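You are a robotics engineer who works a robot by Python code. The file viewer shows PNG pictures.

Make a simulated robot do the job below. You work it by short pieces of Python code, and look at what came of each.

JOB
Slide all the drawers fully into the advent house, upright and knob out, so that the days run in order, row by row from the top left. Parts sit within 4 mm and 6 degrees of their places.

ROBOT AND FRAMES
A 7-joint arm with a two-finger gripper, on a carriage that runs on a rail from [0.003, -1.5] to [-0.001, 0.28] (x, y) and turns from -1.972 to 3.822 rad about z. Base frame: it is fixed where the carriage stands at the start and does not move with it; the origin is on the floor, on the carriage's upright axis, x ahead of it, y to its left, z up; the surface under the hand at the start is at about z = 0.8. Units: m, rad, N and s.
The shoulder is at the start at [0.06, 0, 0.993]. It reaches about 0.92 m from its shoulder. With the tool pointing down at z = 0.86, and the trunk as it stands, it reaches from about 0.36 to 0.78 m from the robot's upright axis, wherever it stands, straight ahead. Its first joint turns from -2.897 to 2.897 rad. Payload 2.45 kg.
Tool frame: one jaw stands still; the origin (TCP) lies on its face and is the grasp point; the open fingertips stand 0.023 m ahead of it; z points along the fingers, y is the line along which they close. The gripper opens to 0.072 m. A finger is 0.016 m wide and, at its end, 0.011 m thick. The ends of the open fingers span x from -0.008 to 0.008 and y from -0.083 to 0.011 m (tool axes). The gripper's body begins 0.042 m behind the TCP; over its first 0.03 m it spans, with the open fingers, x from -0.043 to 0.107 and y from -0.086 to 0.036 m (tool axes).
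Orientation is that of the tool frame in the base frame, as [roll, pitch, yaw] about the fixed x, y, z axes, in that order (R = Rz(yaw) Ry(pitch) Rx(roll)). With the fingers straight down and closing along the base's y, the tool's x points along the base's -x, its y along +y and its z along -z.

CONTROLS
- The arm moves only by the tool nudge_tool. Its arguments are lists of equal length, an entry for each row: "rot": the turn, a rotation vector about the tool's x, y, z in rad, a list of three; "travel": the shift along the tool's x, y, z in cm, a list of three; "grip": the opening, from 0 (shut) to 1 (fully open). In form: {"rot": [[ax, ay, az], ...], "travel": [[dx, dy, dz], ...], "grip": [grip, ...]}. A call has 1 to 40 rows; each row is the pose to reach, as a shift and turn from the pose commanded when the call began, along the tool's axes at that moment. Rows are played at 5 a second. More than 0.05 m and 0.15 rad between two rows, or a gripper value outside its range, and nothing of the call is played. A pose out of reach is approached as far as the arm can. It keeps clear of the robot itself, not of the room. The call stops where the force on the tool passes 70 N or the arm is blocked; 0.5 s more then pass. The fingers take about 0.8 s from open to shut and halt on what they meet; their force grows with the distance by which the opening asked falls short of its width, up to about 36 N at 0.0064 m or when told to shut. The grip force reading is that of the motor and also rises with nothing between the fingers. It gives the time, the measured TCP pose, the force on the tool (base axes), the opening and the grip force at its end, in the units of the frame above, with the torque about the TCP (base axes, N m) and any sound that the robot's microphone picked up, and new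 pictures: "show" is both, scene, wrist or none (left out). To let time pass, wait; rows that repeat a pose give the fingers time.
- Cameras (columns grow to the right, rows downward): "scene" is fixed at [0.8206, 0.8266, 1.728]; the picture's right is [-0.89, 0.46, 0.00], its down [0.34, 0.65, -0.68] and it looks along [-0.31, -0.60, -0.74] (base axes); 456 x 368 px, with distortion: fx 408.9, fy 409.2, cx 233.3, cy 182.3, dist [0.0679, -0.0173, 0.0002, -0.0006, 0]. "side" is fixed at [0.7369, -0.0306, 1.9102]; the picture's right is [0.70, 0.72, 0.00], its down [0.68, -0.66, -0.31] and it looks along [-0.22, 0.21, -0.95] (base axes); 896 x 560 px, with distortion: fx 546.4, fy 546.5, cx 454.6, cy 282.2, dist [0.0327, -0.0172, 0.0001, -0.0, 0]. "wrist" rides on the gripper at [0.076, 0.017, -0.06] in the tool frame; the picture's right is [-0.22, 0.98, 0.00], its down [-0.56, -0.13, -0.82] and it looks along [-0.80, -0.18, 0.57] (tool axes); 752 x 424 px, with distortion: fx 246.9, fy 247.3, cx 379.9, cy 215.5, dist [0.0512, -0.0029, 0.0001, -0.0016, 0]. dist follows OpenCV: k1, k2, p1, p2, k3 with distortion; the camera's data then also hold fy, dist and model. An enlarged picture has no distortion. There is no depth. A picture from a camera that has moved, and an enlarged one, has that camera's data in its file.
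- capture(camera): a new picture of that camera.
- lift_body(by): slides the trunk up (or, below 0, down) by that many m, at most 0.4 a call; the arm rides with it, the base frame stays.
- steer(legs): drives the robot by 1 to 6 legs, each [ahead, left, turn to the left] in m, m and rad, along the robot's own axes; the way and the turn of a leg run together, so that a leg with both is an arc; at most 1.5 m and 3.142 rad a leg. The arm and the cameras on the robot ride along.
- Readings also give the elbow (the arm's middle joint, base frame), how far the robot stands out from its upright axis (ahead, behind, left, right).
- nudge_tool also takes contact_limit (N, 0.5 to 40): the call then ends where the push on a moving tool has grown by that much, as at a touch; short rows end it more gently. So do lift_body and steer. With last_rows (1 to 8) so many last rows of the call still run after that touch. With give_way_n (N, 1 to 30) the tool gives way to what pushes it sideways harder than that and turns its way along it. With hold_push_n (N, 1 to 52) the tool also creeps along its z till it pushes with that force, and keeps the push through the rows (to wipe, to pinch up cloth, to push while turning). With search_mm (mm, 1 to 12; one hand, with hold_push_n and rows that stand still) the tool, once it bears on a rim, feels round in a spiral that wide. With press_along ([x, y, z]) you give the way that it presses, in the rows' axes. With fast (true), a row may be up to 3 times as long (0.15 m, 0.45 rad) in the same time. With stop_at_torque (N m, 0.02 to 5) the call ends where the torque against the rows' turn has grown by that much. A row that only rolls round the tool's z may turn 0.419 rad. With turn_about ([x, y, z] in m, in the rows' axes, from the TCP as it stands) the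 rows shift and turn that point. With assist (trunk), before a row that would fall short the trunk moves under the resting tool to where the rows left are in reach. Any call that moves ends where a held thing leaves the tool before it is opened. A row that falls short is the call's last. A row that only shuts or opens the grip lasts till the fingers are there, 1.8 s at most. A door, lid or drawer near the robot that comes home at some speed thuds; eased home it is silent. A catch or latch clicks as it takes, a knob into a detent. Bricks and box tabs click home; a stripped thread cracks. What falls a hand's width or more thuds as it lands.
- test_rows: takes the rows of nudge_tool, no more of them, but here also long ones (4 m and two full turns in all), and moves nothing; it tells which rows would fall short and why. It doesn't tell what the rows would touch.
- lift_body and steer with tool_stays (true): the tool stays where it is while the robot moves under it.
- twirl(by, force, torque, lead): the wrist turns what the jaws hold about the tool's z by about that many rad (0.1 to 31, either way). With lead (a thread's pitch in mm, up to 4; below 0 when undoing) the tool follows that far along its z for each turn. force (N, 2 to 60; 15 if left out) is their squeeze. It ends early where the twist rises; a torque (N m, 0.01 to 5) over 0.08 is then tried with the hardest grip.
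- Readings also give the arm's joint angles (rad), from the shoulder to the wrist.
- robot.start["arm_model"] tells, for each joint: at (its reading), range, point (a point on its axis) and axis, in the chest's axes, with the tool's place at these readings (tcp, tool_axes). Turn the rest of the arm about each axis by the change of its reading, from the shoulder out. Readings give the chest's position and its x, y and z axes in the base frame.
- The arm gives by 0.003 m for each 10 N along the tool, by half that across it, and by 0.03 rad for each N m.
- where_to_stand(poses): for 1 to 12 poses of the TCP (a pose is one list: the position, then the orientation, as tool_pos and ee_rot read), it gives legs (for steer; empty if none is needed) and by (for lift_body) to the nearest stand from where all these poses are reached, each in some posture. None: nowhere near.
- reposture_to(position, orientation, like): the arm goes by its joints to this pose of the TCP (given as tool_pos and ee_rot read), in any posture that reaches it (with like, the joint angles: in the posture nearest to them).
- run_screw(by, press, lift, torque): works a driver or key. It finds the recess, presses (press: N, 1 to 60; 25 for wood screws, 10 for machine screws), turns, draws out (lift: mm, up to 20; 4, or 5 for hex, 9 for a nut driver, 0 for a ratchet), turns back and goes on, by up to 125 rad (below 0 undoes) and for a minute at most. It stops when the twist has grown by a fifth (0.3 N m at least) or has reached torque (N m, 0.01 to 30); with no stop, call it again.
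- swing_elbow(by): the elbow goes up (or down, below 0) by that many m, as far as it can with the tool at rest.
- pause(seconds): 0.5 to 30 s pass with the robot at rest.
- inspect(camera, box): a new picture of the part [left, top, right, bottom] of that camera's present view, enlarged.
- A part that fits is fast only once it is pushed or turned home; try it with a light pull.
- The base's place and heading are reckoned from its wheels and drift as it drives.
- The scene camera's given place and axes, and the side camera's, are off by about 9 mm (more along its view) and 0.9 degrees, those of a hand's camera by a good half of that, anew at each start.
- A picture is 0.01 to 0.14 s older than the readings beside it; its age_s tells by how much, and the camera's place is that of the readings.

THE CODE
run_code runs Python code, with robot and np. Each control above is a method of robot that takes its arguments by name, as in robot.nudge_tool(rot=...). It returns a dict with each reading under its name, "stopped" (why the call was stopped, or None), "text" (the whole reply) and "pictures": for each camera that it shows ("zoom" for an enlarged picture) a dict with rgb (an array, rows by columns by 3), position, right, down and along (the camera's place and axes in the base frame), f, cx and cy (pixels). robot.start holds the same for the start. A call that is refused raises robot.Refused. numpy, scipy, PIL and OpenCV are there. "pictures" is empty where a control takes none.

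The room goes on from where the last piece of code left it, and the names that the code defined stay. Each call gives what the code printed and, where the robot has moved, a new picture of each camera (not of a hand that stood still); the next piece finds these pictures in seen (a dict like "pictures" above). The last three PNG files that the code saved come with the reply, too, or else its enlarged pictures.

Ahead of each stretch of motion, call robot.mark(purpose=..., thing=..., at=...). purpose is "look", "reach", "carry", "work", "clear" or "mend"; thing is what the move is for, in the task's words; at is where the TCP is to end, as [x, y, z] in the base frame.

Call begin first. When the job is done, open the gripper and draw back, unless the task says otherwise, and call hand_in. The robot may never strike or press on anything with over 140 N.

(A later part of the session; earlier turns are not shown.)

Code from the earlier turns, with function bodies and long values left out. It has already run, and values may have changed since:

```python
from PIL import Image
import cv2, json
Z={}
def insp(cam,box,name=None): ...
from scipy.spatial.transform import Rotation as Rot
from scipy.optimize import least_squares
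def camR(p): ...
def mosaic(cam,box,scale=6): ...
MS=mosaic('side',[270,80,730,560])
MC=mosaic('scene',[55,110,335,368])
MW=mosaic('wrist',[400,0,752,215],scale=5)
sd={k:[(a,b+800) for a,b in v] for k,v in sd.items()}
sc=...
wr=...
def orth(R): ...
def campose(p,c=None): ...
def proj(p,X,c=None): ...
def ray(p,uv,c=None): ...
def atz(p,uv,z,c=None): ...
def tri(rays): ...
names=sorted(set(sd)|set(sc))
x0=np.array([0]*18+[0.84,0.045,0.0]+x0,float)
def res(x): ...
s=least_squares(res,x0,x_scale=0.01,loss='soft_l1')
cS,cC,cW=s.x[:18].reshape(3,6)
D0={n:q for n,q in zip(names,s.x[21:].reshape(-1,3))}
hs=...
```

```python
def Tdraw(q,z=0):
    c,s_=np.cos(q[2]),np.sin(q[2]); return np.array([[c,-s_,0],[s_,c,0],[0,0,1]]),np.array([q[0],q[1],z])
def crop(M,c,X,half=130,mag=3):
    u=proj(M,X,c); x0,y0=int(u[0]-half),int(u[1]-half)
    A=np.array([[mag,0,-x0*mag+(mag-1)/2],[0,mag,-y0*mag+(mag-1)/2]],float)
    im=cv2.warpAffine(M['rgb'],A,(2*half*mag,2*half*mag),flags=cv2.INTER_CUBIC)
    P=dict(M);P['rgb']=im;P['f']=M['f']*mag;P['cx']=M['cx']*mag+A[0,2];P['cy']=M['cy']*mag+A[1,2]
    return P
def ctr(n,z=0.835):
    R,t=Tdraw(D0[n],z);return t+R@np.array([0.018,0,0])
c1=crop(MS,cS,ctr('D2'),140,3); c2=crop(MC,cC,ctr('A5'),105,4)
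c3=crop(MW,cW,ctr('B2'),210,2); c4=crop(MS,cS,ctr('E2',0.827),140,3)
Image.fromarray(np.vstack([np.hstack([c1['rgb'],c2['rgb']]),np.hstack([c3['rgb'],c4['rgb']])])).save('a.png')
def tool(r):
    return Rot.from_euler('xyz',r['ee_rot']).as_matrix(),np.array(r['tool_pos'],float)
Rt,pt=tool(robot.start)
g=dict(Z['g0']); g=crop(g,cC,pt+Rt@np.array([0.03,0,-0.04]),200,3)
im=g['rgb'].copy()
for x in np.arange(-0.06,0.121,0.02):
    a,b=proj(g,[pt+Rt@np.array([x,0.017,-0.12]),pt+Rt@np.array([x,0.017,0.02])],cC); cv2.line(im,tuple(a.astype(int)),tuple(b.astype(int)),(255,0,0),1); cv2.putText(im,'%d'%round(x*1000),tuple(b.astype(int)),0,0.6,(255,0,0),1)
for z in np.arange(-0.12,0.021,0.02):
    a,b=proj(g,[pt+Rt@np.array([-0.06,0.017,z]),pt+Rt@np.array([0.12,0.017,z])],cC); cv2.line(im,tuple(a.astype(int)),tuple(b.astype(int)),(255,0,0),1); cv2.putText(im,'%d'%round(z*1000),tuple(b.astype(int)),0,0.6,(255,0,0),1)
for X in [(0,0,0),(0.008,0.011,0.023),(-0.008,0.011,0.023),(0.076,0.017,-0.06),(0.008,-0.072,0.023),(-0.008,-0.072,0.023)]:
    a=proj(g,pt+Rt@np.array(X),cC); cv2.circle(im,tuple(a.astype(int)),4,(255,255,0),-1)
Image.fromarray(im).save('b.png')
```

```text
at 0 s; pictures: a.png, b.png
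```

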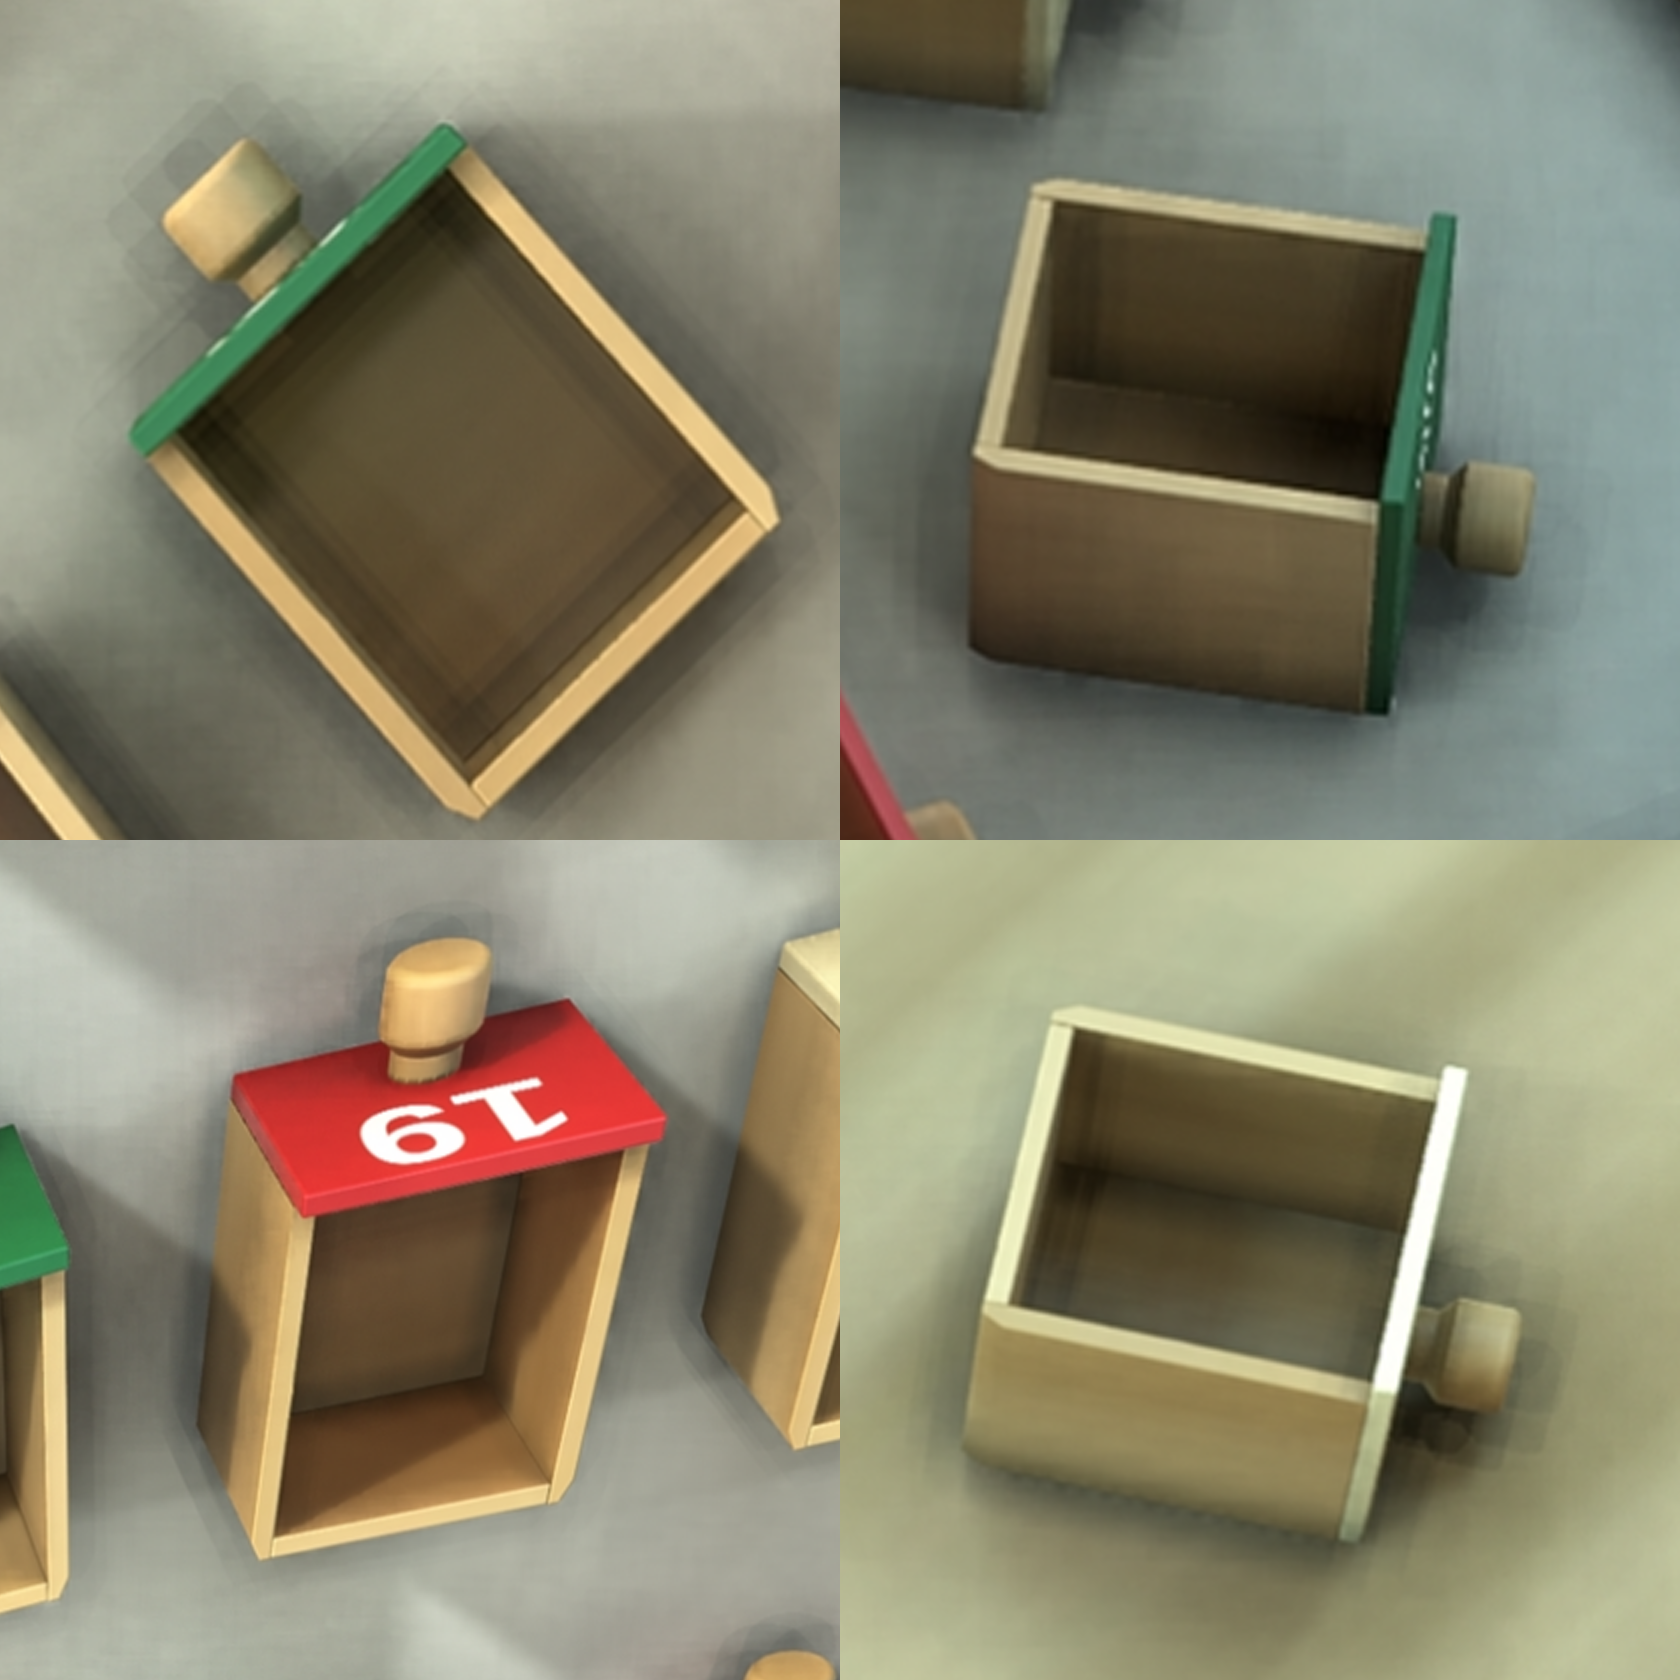

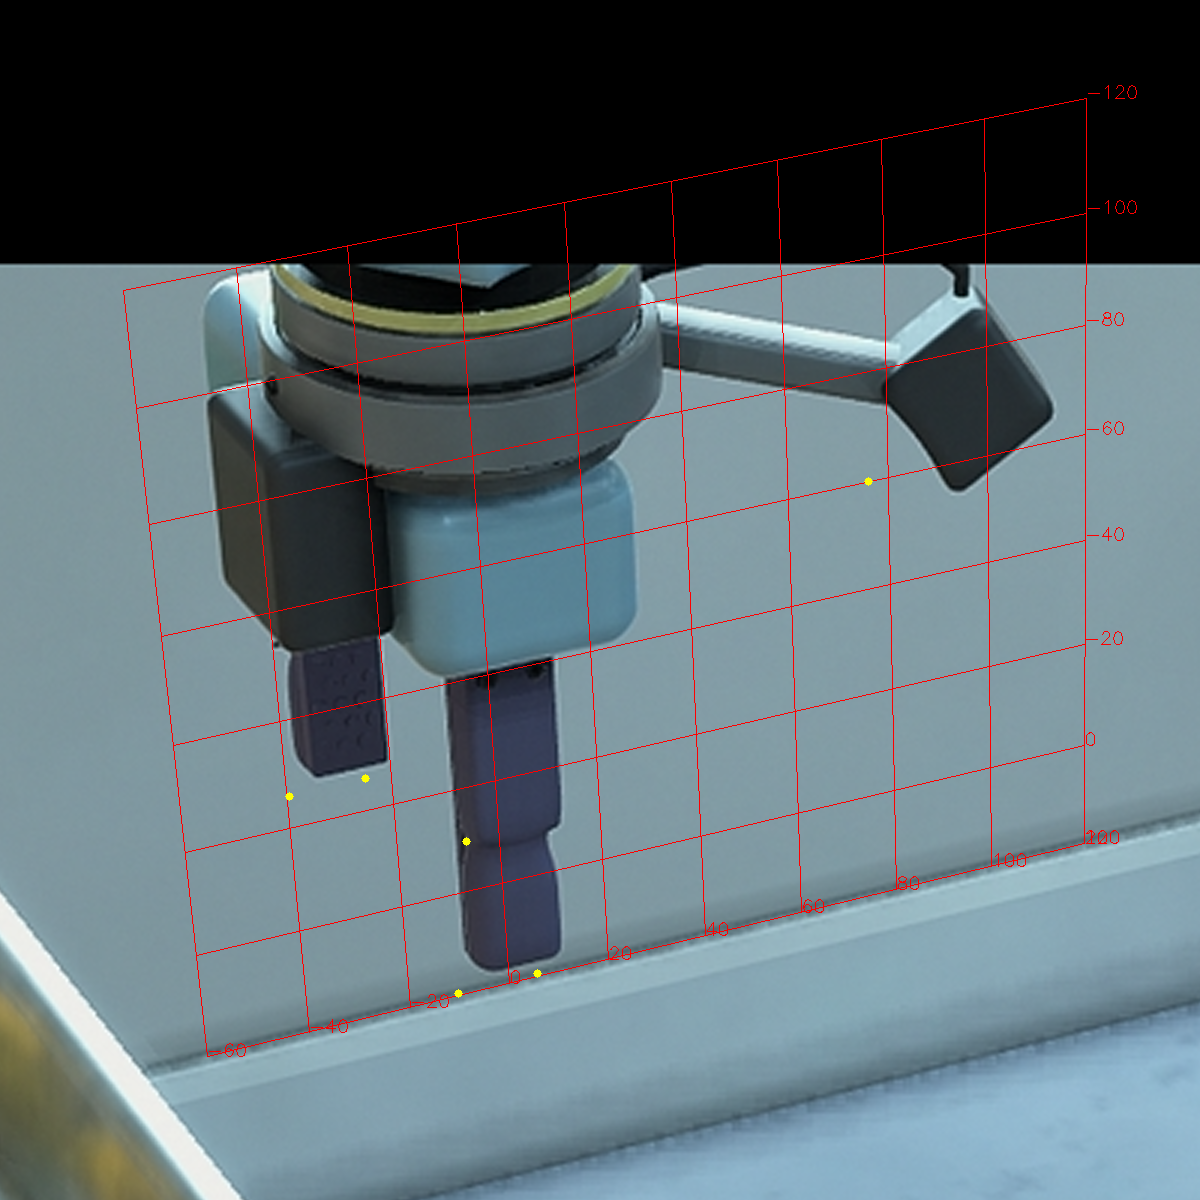

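```python
from scipy.ndimage import map_coordinates, gaussian_filter
def box_edges(lo,hi):
    E=[]
    for ax in range(3):
        o=[i for i in range(3) if i!=ax]
        for a in (lo,hi):
            for b in (lo,hi):
                p=np.zeros(3);p[o[0]]=a[o[0]];p[o[1]]=b[o[1]];q=p.copy();p[ax]=lo[ax];q[ax]=hi[ax];E.append((p,q))
    return E
DP=dict(Wf=0.044,Hf=0.037,tf=0.003,Wb=0.0415,Hb=0.035,L=0.048,tw=0.003,zk=0.012,rk=0.006,k0=0.006,k1=0.015)
def drawer_model(d,camloc=None):
    Wf,Hf,tf,Wb,Hb,L,tw,zk,rk,k0,k1=[d[k] for k in 'Wf Hf tf Wb Hb L tw zk rk k0 k1'.split()]
    E=box_edges((0,-Wf/2,0),(tf,Wf/2,Hf))
    B=[((0,-Wf/2,0),(tf,Wf/2,Hf))]
    A=np.array
    for s_ in (-1,1):
        E+=[(A([tf,s_*Wb/2,Hb]),A([L-0.003,s_*Wb/2,Hb])),(A([tf,s_*(Wb/2-tw),Hb]),A([L-tw,s_*(Wb/2-tw),Hb])),(A([tf,s_*Wb/2,0]),A([L-0.003,s_*Wb/2,0]))]
        B.append(((tf,min(s_*Wb/2,s_*(Wb/2-tw)),0),(L-0.002,max(s_*Wb/2,s_*(Wb/2-tw)),Hb)))
    E+=[(A([L,-Wb/2+tw,Hb]),A([L,Wb/2-tw,Hb])),(A([L-tw,-Wb/2+tw,Hb]),A([L-tw,Wb/2-tw,Hb])),(A([L,-Wb/2+tw,0]),A([L,Wb/2-tw,0]))]
    B+=[((L-tw,-Wb/2+0.002,0),(L,Wb/2-0.002,Hb)),((tf,-Wb/2,0),(L-0.002,Wb/2,0.003))]
    if camloc is not None:
        a=np.arctan2(camloc[2]-zk,camloc[1])
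        for s_ in (-1,1):
            y,z=rk*np.cos(a+s_*np.pi/2),zk+rk*np.sin(a+s_*np.pi/2)
            E.append((A([-k0,y,z]),A([-k1+0.001,y,z])))
        sg=1 if camloc[0]>-k1 else -1
        for b in (-0.6,0,0.6):
            aa=a+b+(0 if sg>0 else np.pi); r_=rk-0.001
            E.append((A([-k1,r_*np.cos(aa-0.25),zk+r_*np.sin(aa-0.25)]),A([-k1,r_*np.cos(aa+0.25),zk+r_*np.sin(aa+0.25)])))
    B.append(((-k1+0.001,-rk*0.68,zk-rk*0.68),(0,rk*0.68,zk+rk*0.68)))
    return np.array(E),np.array(B)
def occluded(X,C,B,eps=0.0003):
    # X,C in the boxes' frame
    d=C-X; n=np.linalg.norm(d,axis=1,keepdims=True); d=d/n
    d=np.where(np.abs(d)<1e-9,1e-9,d)
    lo=B[:,0]+eps*0.3;hi=B[:,1]-eps*0.3
    t1=(lo[None]-X[:,None])/d[:,None];t2=(hi[None]-X[:,None])/d[:,None]
    tn=np.minimum(t1,t2).max(2);tf_=np.maximum(t1,t2).min(2)
    return ((tf_>np.maximum(tn,0))&(tn<n)).any(1)
def samples(E,step):
    I=[];S=[]
    for i,(a,b) in enumerate(E):
        l=np.linalg.norm(b-a); n=max(1,int((l-0.002)/step))
        I+=[i]*n; S+=list((np.arange(n)+0.5)/n*0.84+0.08)
    return np.array(I),np.array(S)
def prep(M,sig=1.0):
    if 'g' not in M: M['g']=np.stack([gaussian_filter(np.sqrt(M['rgb'][...,k].astype(np.float32))*16,sig) for k in range(3)],-1)
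    return M['g']
def search(M,u,tg,rng,minG=2.0):
    G=prep(M); n=np.stack([-tg[:,1],tg[:,0]],1)
    o=np.arange(-rng-1,rng+1.01,0.5); tt=np.array([-2,-1,0,1,2.])
    P=u[:,None,None]+o[None,:,None,None]*n[:,None,None]+tt[None,None,:,None]*tg[:,None,None]
    pr=np.stack([map_coordinates(G[...,k],[P[...,1],P[...,0]],order=1,mode='nearest') for k in range(3)],-1).mean(2)
    g=np.linalg.norm(pr[:,2:]-pr[:,:-2],axis=2); oo=o[1:-1]
    pk=(g[:,1:-1]>=g[:,:-2])&(g[:,1:-1]>g[:,2:])
    sc_=np.where(pk,g[:,1:-1]*np.exp(-0.5*(oo[1:-1]/(0.7*rng))**2),0)
    j=sc_.argmax(1)+1; i=np.arange(len(u))
    a,b,c=g[i,j-1],g[i,j],g[i,j+1]
    off=oo[j]+0.5*0.5*(a-c)/np.minimum(a-2*b+c,-1e-6)
    H,W=G.shape[:2]
    ok=(sc_.max(1)>0)&(b>minG)&(u[:,0]>rng+3)&(u[:,0]<W-rng-3)&(u[:,1]>rng+3)&(u[:,1]<H-rng-3)
    ok&=(pr.sum(2).min(1)>20)
    return u+off[:,None]*n,n,ok,b
def visible_pts(M,c,R,t,E,B,step=0.004,others=()):
    Rc,tc=campose(M,c); I,S=samples(E,step)
    Xl=E[I,0]+S[:,None]*(E[I,1]-E[I,0]); cl=R.T@(tc-t)
    v=~occluded(Xl,cl,B); X=Xl@R.T+t
    for R2,t2,B2 in others: v&=~occluded((X-t2)@R2,R2.T@(tc-t2),B2)
    v&=((X-tc)@Rc[2]>0.01)
    I,S,X=I[v],S[v],X[v]
    u=proj(M,X,c); u2=proj(M,X+1e-3*(E[I,1]-E[I,0])@R.T,c); tg=u2-u; tg/=np.linalg.norm(tg,axis=1,keepdims=True)+1e-12
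    return I,S,u,tg
def overlay(M,c,objs,im=None,step=0.001,col=(255,0,255)):
    im=M['rgb'].copy() if im is None else im
    for R,t,E,B in objs:
        I,S,u,tg=visible_pts(M,c,R,t,E,B,step)
        for a in u:
            if abs(a).max()<1e4: cv2.circle(im,(int(round(a[0]*8)),int(round(a[1]*8))),8,col,-1,cv2.LINE_AA,3)
    return im
def dobj(M,c,n,dp=None):
    dp=dp or DP
    R,t=Tdraw(D0[n],s.x[18]+(s.x[20] if n[0]=='E' else 0)-dp['Hf']); t=t-R[:,0]*0.0015
    return (R,t)+drawer_model(dp,R.T@(campose(M,c)[1]-t))
ims=[overlay(M,c,[dobj(M,c,n)]) for M,c,n in ((c1,cS,'D2'),(c2,cC,'A5'),(c3,cW,'B2'),(c4,cS,'E2'))]
Image.fromarray(np.vstack([np.hstack(ims[:2]),np.hstack(ims[2:])])).save('a.png')
```

```text
at 0 s; pictures: a.png
```

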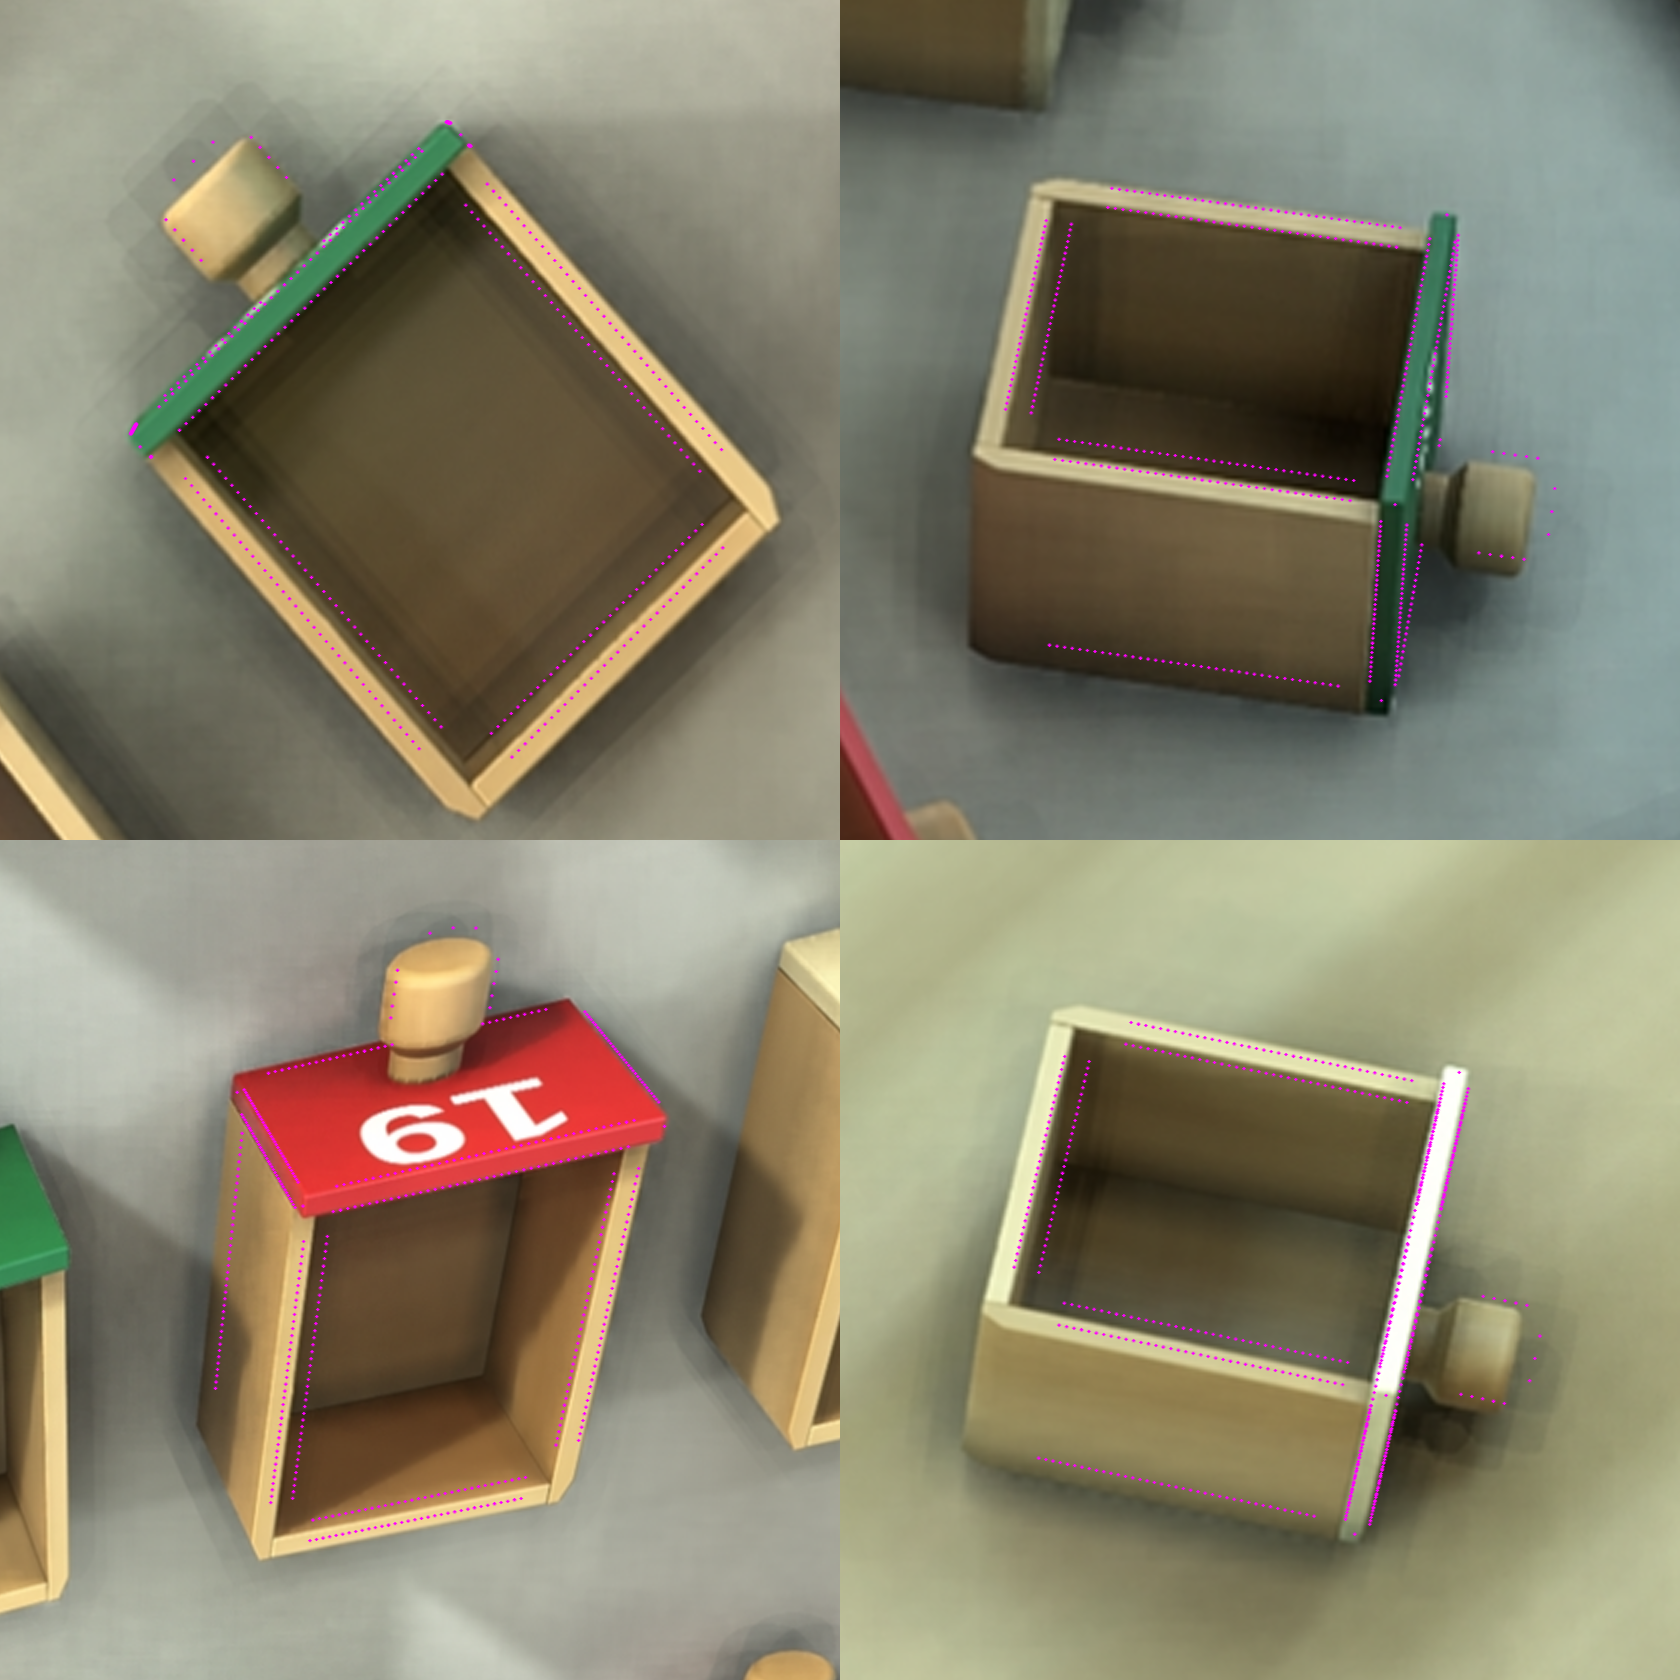

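```python
DP.update(Wf=0.0442,Wb=0.0438,L=0.0502,tw=0.0026,Hf=0.038,Hb=0.0352,k1=0.013,k0=0.005,rk=0.0062,tf=0.0028,zk=0.012)
for u in [(615,434),(646,558),(679,684),(711,815),(746,949),(781,1087),(817,1229),(972,1209),(1203,1195),(822,1252),(611,412)]:
    print(u,atz(MS,(u[0]+1300,u[1]+100),0.845,cS))
a=atz(MS,(615+1300,534),0.845,cS);b=atz(MS,(817+1300,1329),0.845,cS)
yl=(a-b)/np.linalg.norm(a-b); nx=np.array([yl[1],-yl[0],0]); o=(a+b)/2
print(o,np.degrees(np.arctan2(nx[1],nx[0])),np.linalg.norm(a-b)/6)
for u in [(747,143),(784,280),(824,425),(867,572),(909,730),(954,887),(853,1186),(896,1139),(945,1092),(709,228),(675,303),(644,372),(790,1285),(583,478)]:
    t,d=ray(MS,(u[0]+1300,u[1]+100),cS); X=t+d*((o-t)@nx)/(d@nx); print(u,round((X-o)@yl,4),round(X[2],4))
for X in [[0.62,0.4896,1.1009],[0.6562,0.5403,1.101],[0.4901,0.5825,1.035],[0.7493,0.3968,1.0359]]: print((np.array(X)-o)@nx,(np.array(X)-o)@yl)
```

```text
(615, 434) [0.4998 0.5804 0.845 ]
(646, 558) [0.5405 0.5511 0.845 ]
(679, 684) [0.581  0.5225 0.845 ]
(711, 815) [0.6216 0.493  0.845 ]
(746, 949) [0.6625 0.4641 0.845 ]
(781, 1087) [0.7033 0.435  0.845 ]
(817, 1229) [0.7441 0.4058 0.845 ]
(972, 1209) [0.7754 0.4477 0.845 ]
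(1203, 1195) [0.8257 0.506  0.845 ]
(822, 1252) [0.7504 0.4009 0.845 ]
(611, 412) [0.4929 0.5861 0.845 ]
[0.622  0.4931 0.845 ] 54.43377855662571 0.05004497914325561
(747, 143) 0.1479 1.0267
(784, 280) 0.0997 1.0261
(824, 425) 0.0498 1.0261
(867, 572) -0.0001 1.0277
(909, 730) -0.0506 1.0266
(954, 887) -0.1002 1.0276
(853, 1186) -0.148 0.8882
(896, 1139) -0.1467 0.9348
(945, 1092) -0.147 0.982
(709, 228) 0.1482 0.9799
(675, 303) 0.1487 0.9345
(644, 372) 0.1491 0.8896
(790, 1285) -0.1587 0.8043
(583, 478) 0.1579 0.7985
-0.003973586382265231 -0.00043647141636400666
0.05832350969874182 -0.000393811437703614
-0.00396014823812822 0.15926456120213942
-0.004254666250273164 -0.1595912733989237
at 0 s; pictures: none, as the robot has not moved
```

```python
HP=dict(py=0.050,pz=0.0455,tv=0.003,th=0.003,dep=0.052,rf=-0.004,rb=0.0583,rw=0.1594,ez=0.1905,rz=0.256,to=0.003)
def house_model(h,camloc=None):
    A=np.array; py,pz,tv,th,dep,rf,rb,rw,ez,rz,to=[h[k] for k in 'py pz tv th dep rf rb rw ez rz to'.split()]
    E=[];B=[]
    for i in range(6):
        yc=(2.5-i)*py; y0,y1=yc-(py-tv)/2,yc+(py-tv)/2
        for j in range(4):
            z0,z1=j*pz,(j+1)*pz-th
            E+=[(A([0,y0,z0]),A([0,y0,z1])),(A([0,y1,z0]),A([0,y1,z1])),(A([0,y0,z1]),A([0,y1,z1]))]
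            if j>0: E.append((A([0,y0,z0]),A([0,y1,z0])))
    Wo=3*py-tv/2+to; Ht=4*pz
    for s_ in (-1,1):
        E+=[(A([0,s_*Wo,0]),A([0,s_*Wo,Ht-0.008])),(A([dep,s_*Wo,0]),A([dep,s_*Wo,Ht-0.008])),(A([0,s_*Wo,0]),A([dep,s_*Wo,0]))]
        E+=[(A([rf,s_*rw,ez]),A([rb,s_*rw,ez])),(A([rf,s_*rw,ez]),A([rf,0,rz])),(A([rb,s_*rw,ez]),A([rb,0,rz]))]
    E+=[(A([rf,0,rz]),A([rb,0,rz])),(A([dep,-Wo,0]),A([dep,Wo,0]))]
    B=[((0,-Wo,0),(dep,Wo,Ht)),((rf,-rw+0.002,ez-0.005),(rb,rw-0.002,ez-0.001))]
    for k in range(1,8):
        w=rw*(1-k/8)-0.002; B.append(((rf,-w,ez),(rb,w,ez+(rz-ez)*k/8-0.001)))
    return np.array(E),np.array(B)
# generic parameter store
PR={}
for k,v in DP.items(): PR['d_'+k]=v
for k,v in HP.items(): PR['h_'+k]=v
for nm,c in (('side',cS),('scene',cC),('wrist',cW)):
    for i in range(6): PR['c_%s%d'%(nm,i)]=c[i]
PR.update(ztray=0.8512-0.038,ztab=0.8512-0.0085-0.038,Hx=o[0],Hy=o[1],Hz=0.845,Ha=np.arctan2(nx[1],nx[0]))
for n,q in D0.items():
    PR[n+'x']=q[0]-0.0014*np.cos(q[2]);PR[n+'y']=q[1]-0.0014*np.sin(q[2]);PR[n+'a']=q[2]
def gdp(P): return {k:P['d_'+k] for k in DP}
def ghp(P): return {k:P['h_'+k] for k in HP}
def gc(P,M):
    c=np.array([P['c_%s%d'%(M['cam'],i)] for i in range(6)])
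    if 'vid' in M: c=c+np.array([P.get('v_%s_%d'%(M['vid'],i),0) for i in range(6)])
    return c
def opose(P,n):
    if n=='H': return Tdraw((P['Hx'],P['Hy'],P['Ha']),P['Hz'])
    return Tdraw((P[n+'x'],P[n+'y'],P[n+'a']),P['ztab'] if n[0]=='E' else P['ztray'])
def omodel(P,n,cl=None):
    return house_model(ghp(P)) if n=='H' else drawer_model(gdp(P),cl)
def collect(P,M,objs,rng,step=0.004):
    out=[];c=gc(P,M);tc=campose(M,c)[1]
    allo={n:opose(P,n)+(omodel(P,n)[1],) for n in objs}
    for n in objs:
        R,t=opose(P,n); cl=R.T@(tc-t); E,B=omodel(P,n,cl)
        oth=[v for k,v in allo.items() if k!=n and (k=='H' or np.linalg.norm(v[1]-t)<0.14)]
        I,S,u,tg=visible_pts(M,c,R,t,E,B,step,oth)
        if len(I)==0: continue
        w,nn,ok,b=search(M,u,tg,rng)
        if ok.sum()>5: out.append(dict(M=M,n=n,cl=cl,I=I[ok],S=S[ok],w=w[ok],nn=nn[ok],wt=np.clip(b[ok]/8,0.3,1)))
    return out
def ores(P,ob,cache=None):
    n=ob['n'];R,t=opose(P,n);E,B=omodel(P,n,ob['cl']);I=ob['I']
    X=(E[I,0]+ob['S'][:,None]*(E[I,1]-E[I,0]))@R.T+t
    return ((proj(ob['M'],X,gc(P,ob['M']))-ob['w'])*ob['nn']).sum(1)*ob['wt']/ob['M'].get('sig',1.0)
def deps(ob,k):
    n=ob['n']
    if k.startswith('c_'): return k[2:-1]==ob['M']['cam']
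    if k.startswith('v_'): return k[2:-2]==str(ob['M'].get('vid'))
    if k.startswith('d_'): return n!='H'
    if k.startswith('h_'): return n=='H'
    if k=='ztray': return n[0] in 'ABCD'
    if k=='ztab': return n[0]=='E'
    return k[:-1]==n
def solve(P,obs,keys,prior,its=3,wscale=0.3):
    P=dict(P)
    for it in range(its):
        A=np.zeros((len(keys),len(keys)));b=np.zeros(len(keys));allr=[]
        for ob in obs:
            r=ores(P,ob); w=wscale**2/(1+(r/0.7)**2); allr.append(r)
            ks=[i for i,k in enumerate(keys) if deps(ob,k)]
            J=[]
            for i in ks:
                k=keys[i];v=P[k];P[k]=v+1e-6;J.append((ores(P,ob)-r)/1e-6);P[k]=v
            if ks:
                J=np.array(J);A[np.ix_(ks,ks)]+=(J*w)@J.T;b[ks]+=(J*w)@r
        for i,k in enumerate(keys):
            m,sg=prior.get(k,(P[k],0.02)); A[i,i]+=1/sg**2;b[i]+=(P[k]-m)/sg**2
        d=-np.linalg.solve(A,b)
        for i,k in enumerate(keys):P[k]+=d[i]
    allr=np.concatenate(allr); sdv=dict(zip(keys,np.sqrt(np.diag(np.linalg.inv(A)))))
    return P,np.median(np.abs(allr)),sdv
prior={}
for nm,sg in (('side',[.004,.004,.008,.009,.009,.009]),('scene',[.004,.004,.008,.009,.009,.009]),('wrist',[.0025,.0025,.004,.005,.005,.005])):
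    for i in range(6): prior['c_%s%d'%(nm,i)]=(0,sg[i])
MW['sig']=1.3
allobj=list(D0)+['H']
import time
t0=time.time()
for rng in (5,4,3,2.5):
    obs=collect(PR,MS,allobj,rng)+collect(PR,MC,allobj,rng)+collect(PR,MW,[n for n in D0 if n[0]!='A'],rng*1.3)
    PR,m,sdv=solve(PR,obs,list(PR),prior,its=2); print(m,time.time()-t0)
print({k:round(v,4) for k,v in PR.items() if k[0] in 'dhczH'})
print({k:round(v,4) for k,v in sdv.items() if k[0] in 'czH'})
def ov(P,M,objs,step=0.001):
    c=gc(P,M);tc=campose(M,c)[1];L=[]
    for n in objs:
        R,t=opose(P,n);L.append((R,t)+omodel(P,n,R.T@(tc-t)))
    return overlay(M,c,L,step=step)
ims=[ov(PR,M,[n]) for M,n in ((c1,'D2'),(c2,'A5'),(c3,'B2'),(c4,'E2'))]
Image.fromarray(np.vstack([np.hstack(ims[:2]),np.hstack(ims[2:])])).save('a.png')
Rh,th_=opose(PR,'H')
ch=crop(MS,gc(PR,MS),th_+Rh@np.array([0,-0.09,0.1]),260,3)
Image.fromarray(ov(PR,ch,['H'],0.002)).save('b.png')
```

```text
0.4162990093060216 4.828930377960205
0.20872618536097162 7.487457275390625
0.17025797096906714 9.763319253921509
0.1670962721382821 11.901637077331543
{'d_Wf': np.float64(0.0441), 'd_Hf': np.float64(0.0402), 'd_tf': np.float64(0.0027), 'd_Wb': np.float64(0.0444), 'd_Hb': np.float64(0.0363), 'd_L': np.float64(0.0503), 'd_tw': np.float64(0.003), 'd_zk': np.float64(0.0119), 'd_rk': np.float64(0.0065), 'd_k0': np.float64(0.0055), 'd_k1': np.float64(0.0131), 'h_py': np.float64(0.05), 'h_pz': np.float64(0.0461), 'h_tv': np.float64(0.004), 'h_th': np.float64(-0.0), 'h_dep': np.float64(0.0527), 'h_rf': np.float64(-0.0036), 'h_rb': np.float64(0.0592), 'h_rw': np.float64(0.1596), 'h_ez': np.float64(0.1927), 'h_rz': np.float64(0.2585), 'h_to': np.float64(0.004), 'c_side0': np.float64(-0.0043), 'c_side1': np.float64(-0.0006), 'c_side2': np.float64(0.0128), 'c_side3':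 np.float64(0.0044), 'c_side4': np.float64(0.0102), 'c_side5': np.float64(-0.0029), 'c_scene0': np.float64(0.0021), 'c_scene1': np.float64(0.0015), 'c_scene2': np.float64(-0.0106), 'c_scene3': np.float64(-0.0006), 'c_scene4': np.float64(-0.022), 'c_scene5': np.float64(0.0092), 'c_wrist0': np.float64(-0.0002), 'c_wrist1': np.float64(0.0017), 'c_wrist2': np.float64(0.0029), 'c_wrist3': np.float64(-0.0043), 'c_wrist4': np.float64(-0.0003), 'c_wrist5': np.float64(-0.0018), 'ztray': np.float64(0.8103), 'ztab': np.float64(0.8022), 'Hx': np.float64(0.6209), 'Hy': np.float64(0.4945), 'Hz': np.float64(0.8421), 'Ha': np.float64(0.9504)}
{'c_side0': np.float64(0.0021), 'c_side1': np.float64(0.0021), 'c_side2': np.float64(0.0041), 'c_side3': np.float64(0.0009), 'c_side4': np.float64(0.0011), 'c_side5': np.float64(0.0023), 'c_scene0': np.float64(0.0026), 'c_scene1': np.float64(0.0025), 'c_scene2': np.float64(0.0052), 'c_scene3': np.float64(0.0006), 'c_scene4': np.float64(0.0017), 'c_scene5': np.float64(0.0018), 'c_wrist0': np.float64(0.0021), 'c_wrist1': np.float64(0.0021), 'c_wrist2': np.float64(0.0024), 'c_wrist3': np.float64(0.0009), 'c_wrist4': np.float64(0.002), 'c_wrist5': np.float64(0.0015), 'ztray': np.float64(0.0031), 'ztab': np.float64(0.0031), 'Hx': np.float64(0.0022), 'Hy': np.float64(0.0029), 'Hz': np.float64(0.003), 'Ha': np.float64(0.0025)}
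at 0 s; pictures: a.png, b.png
```

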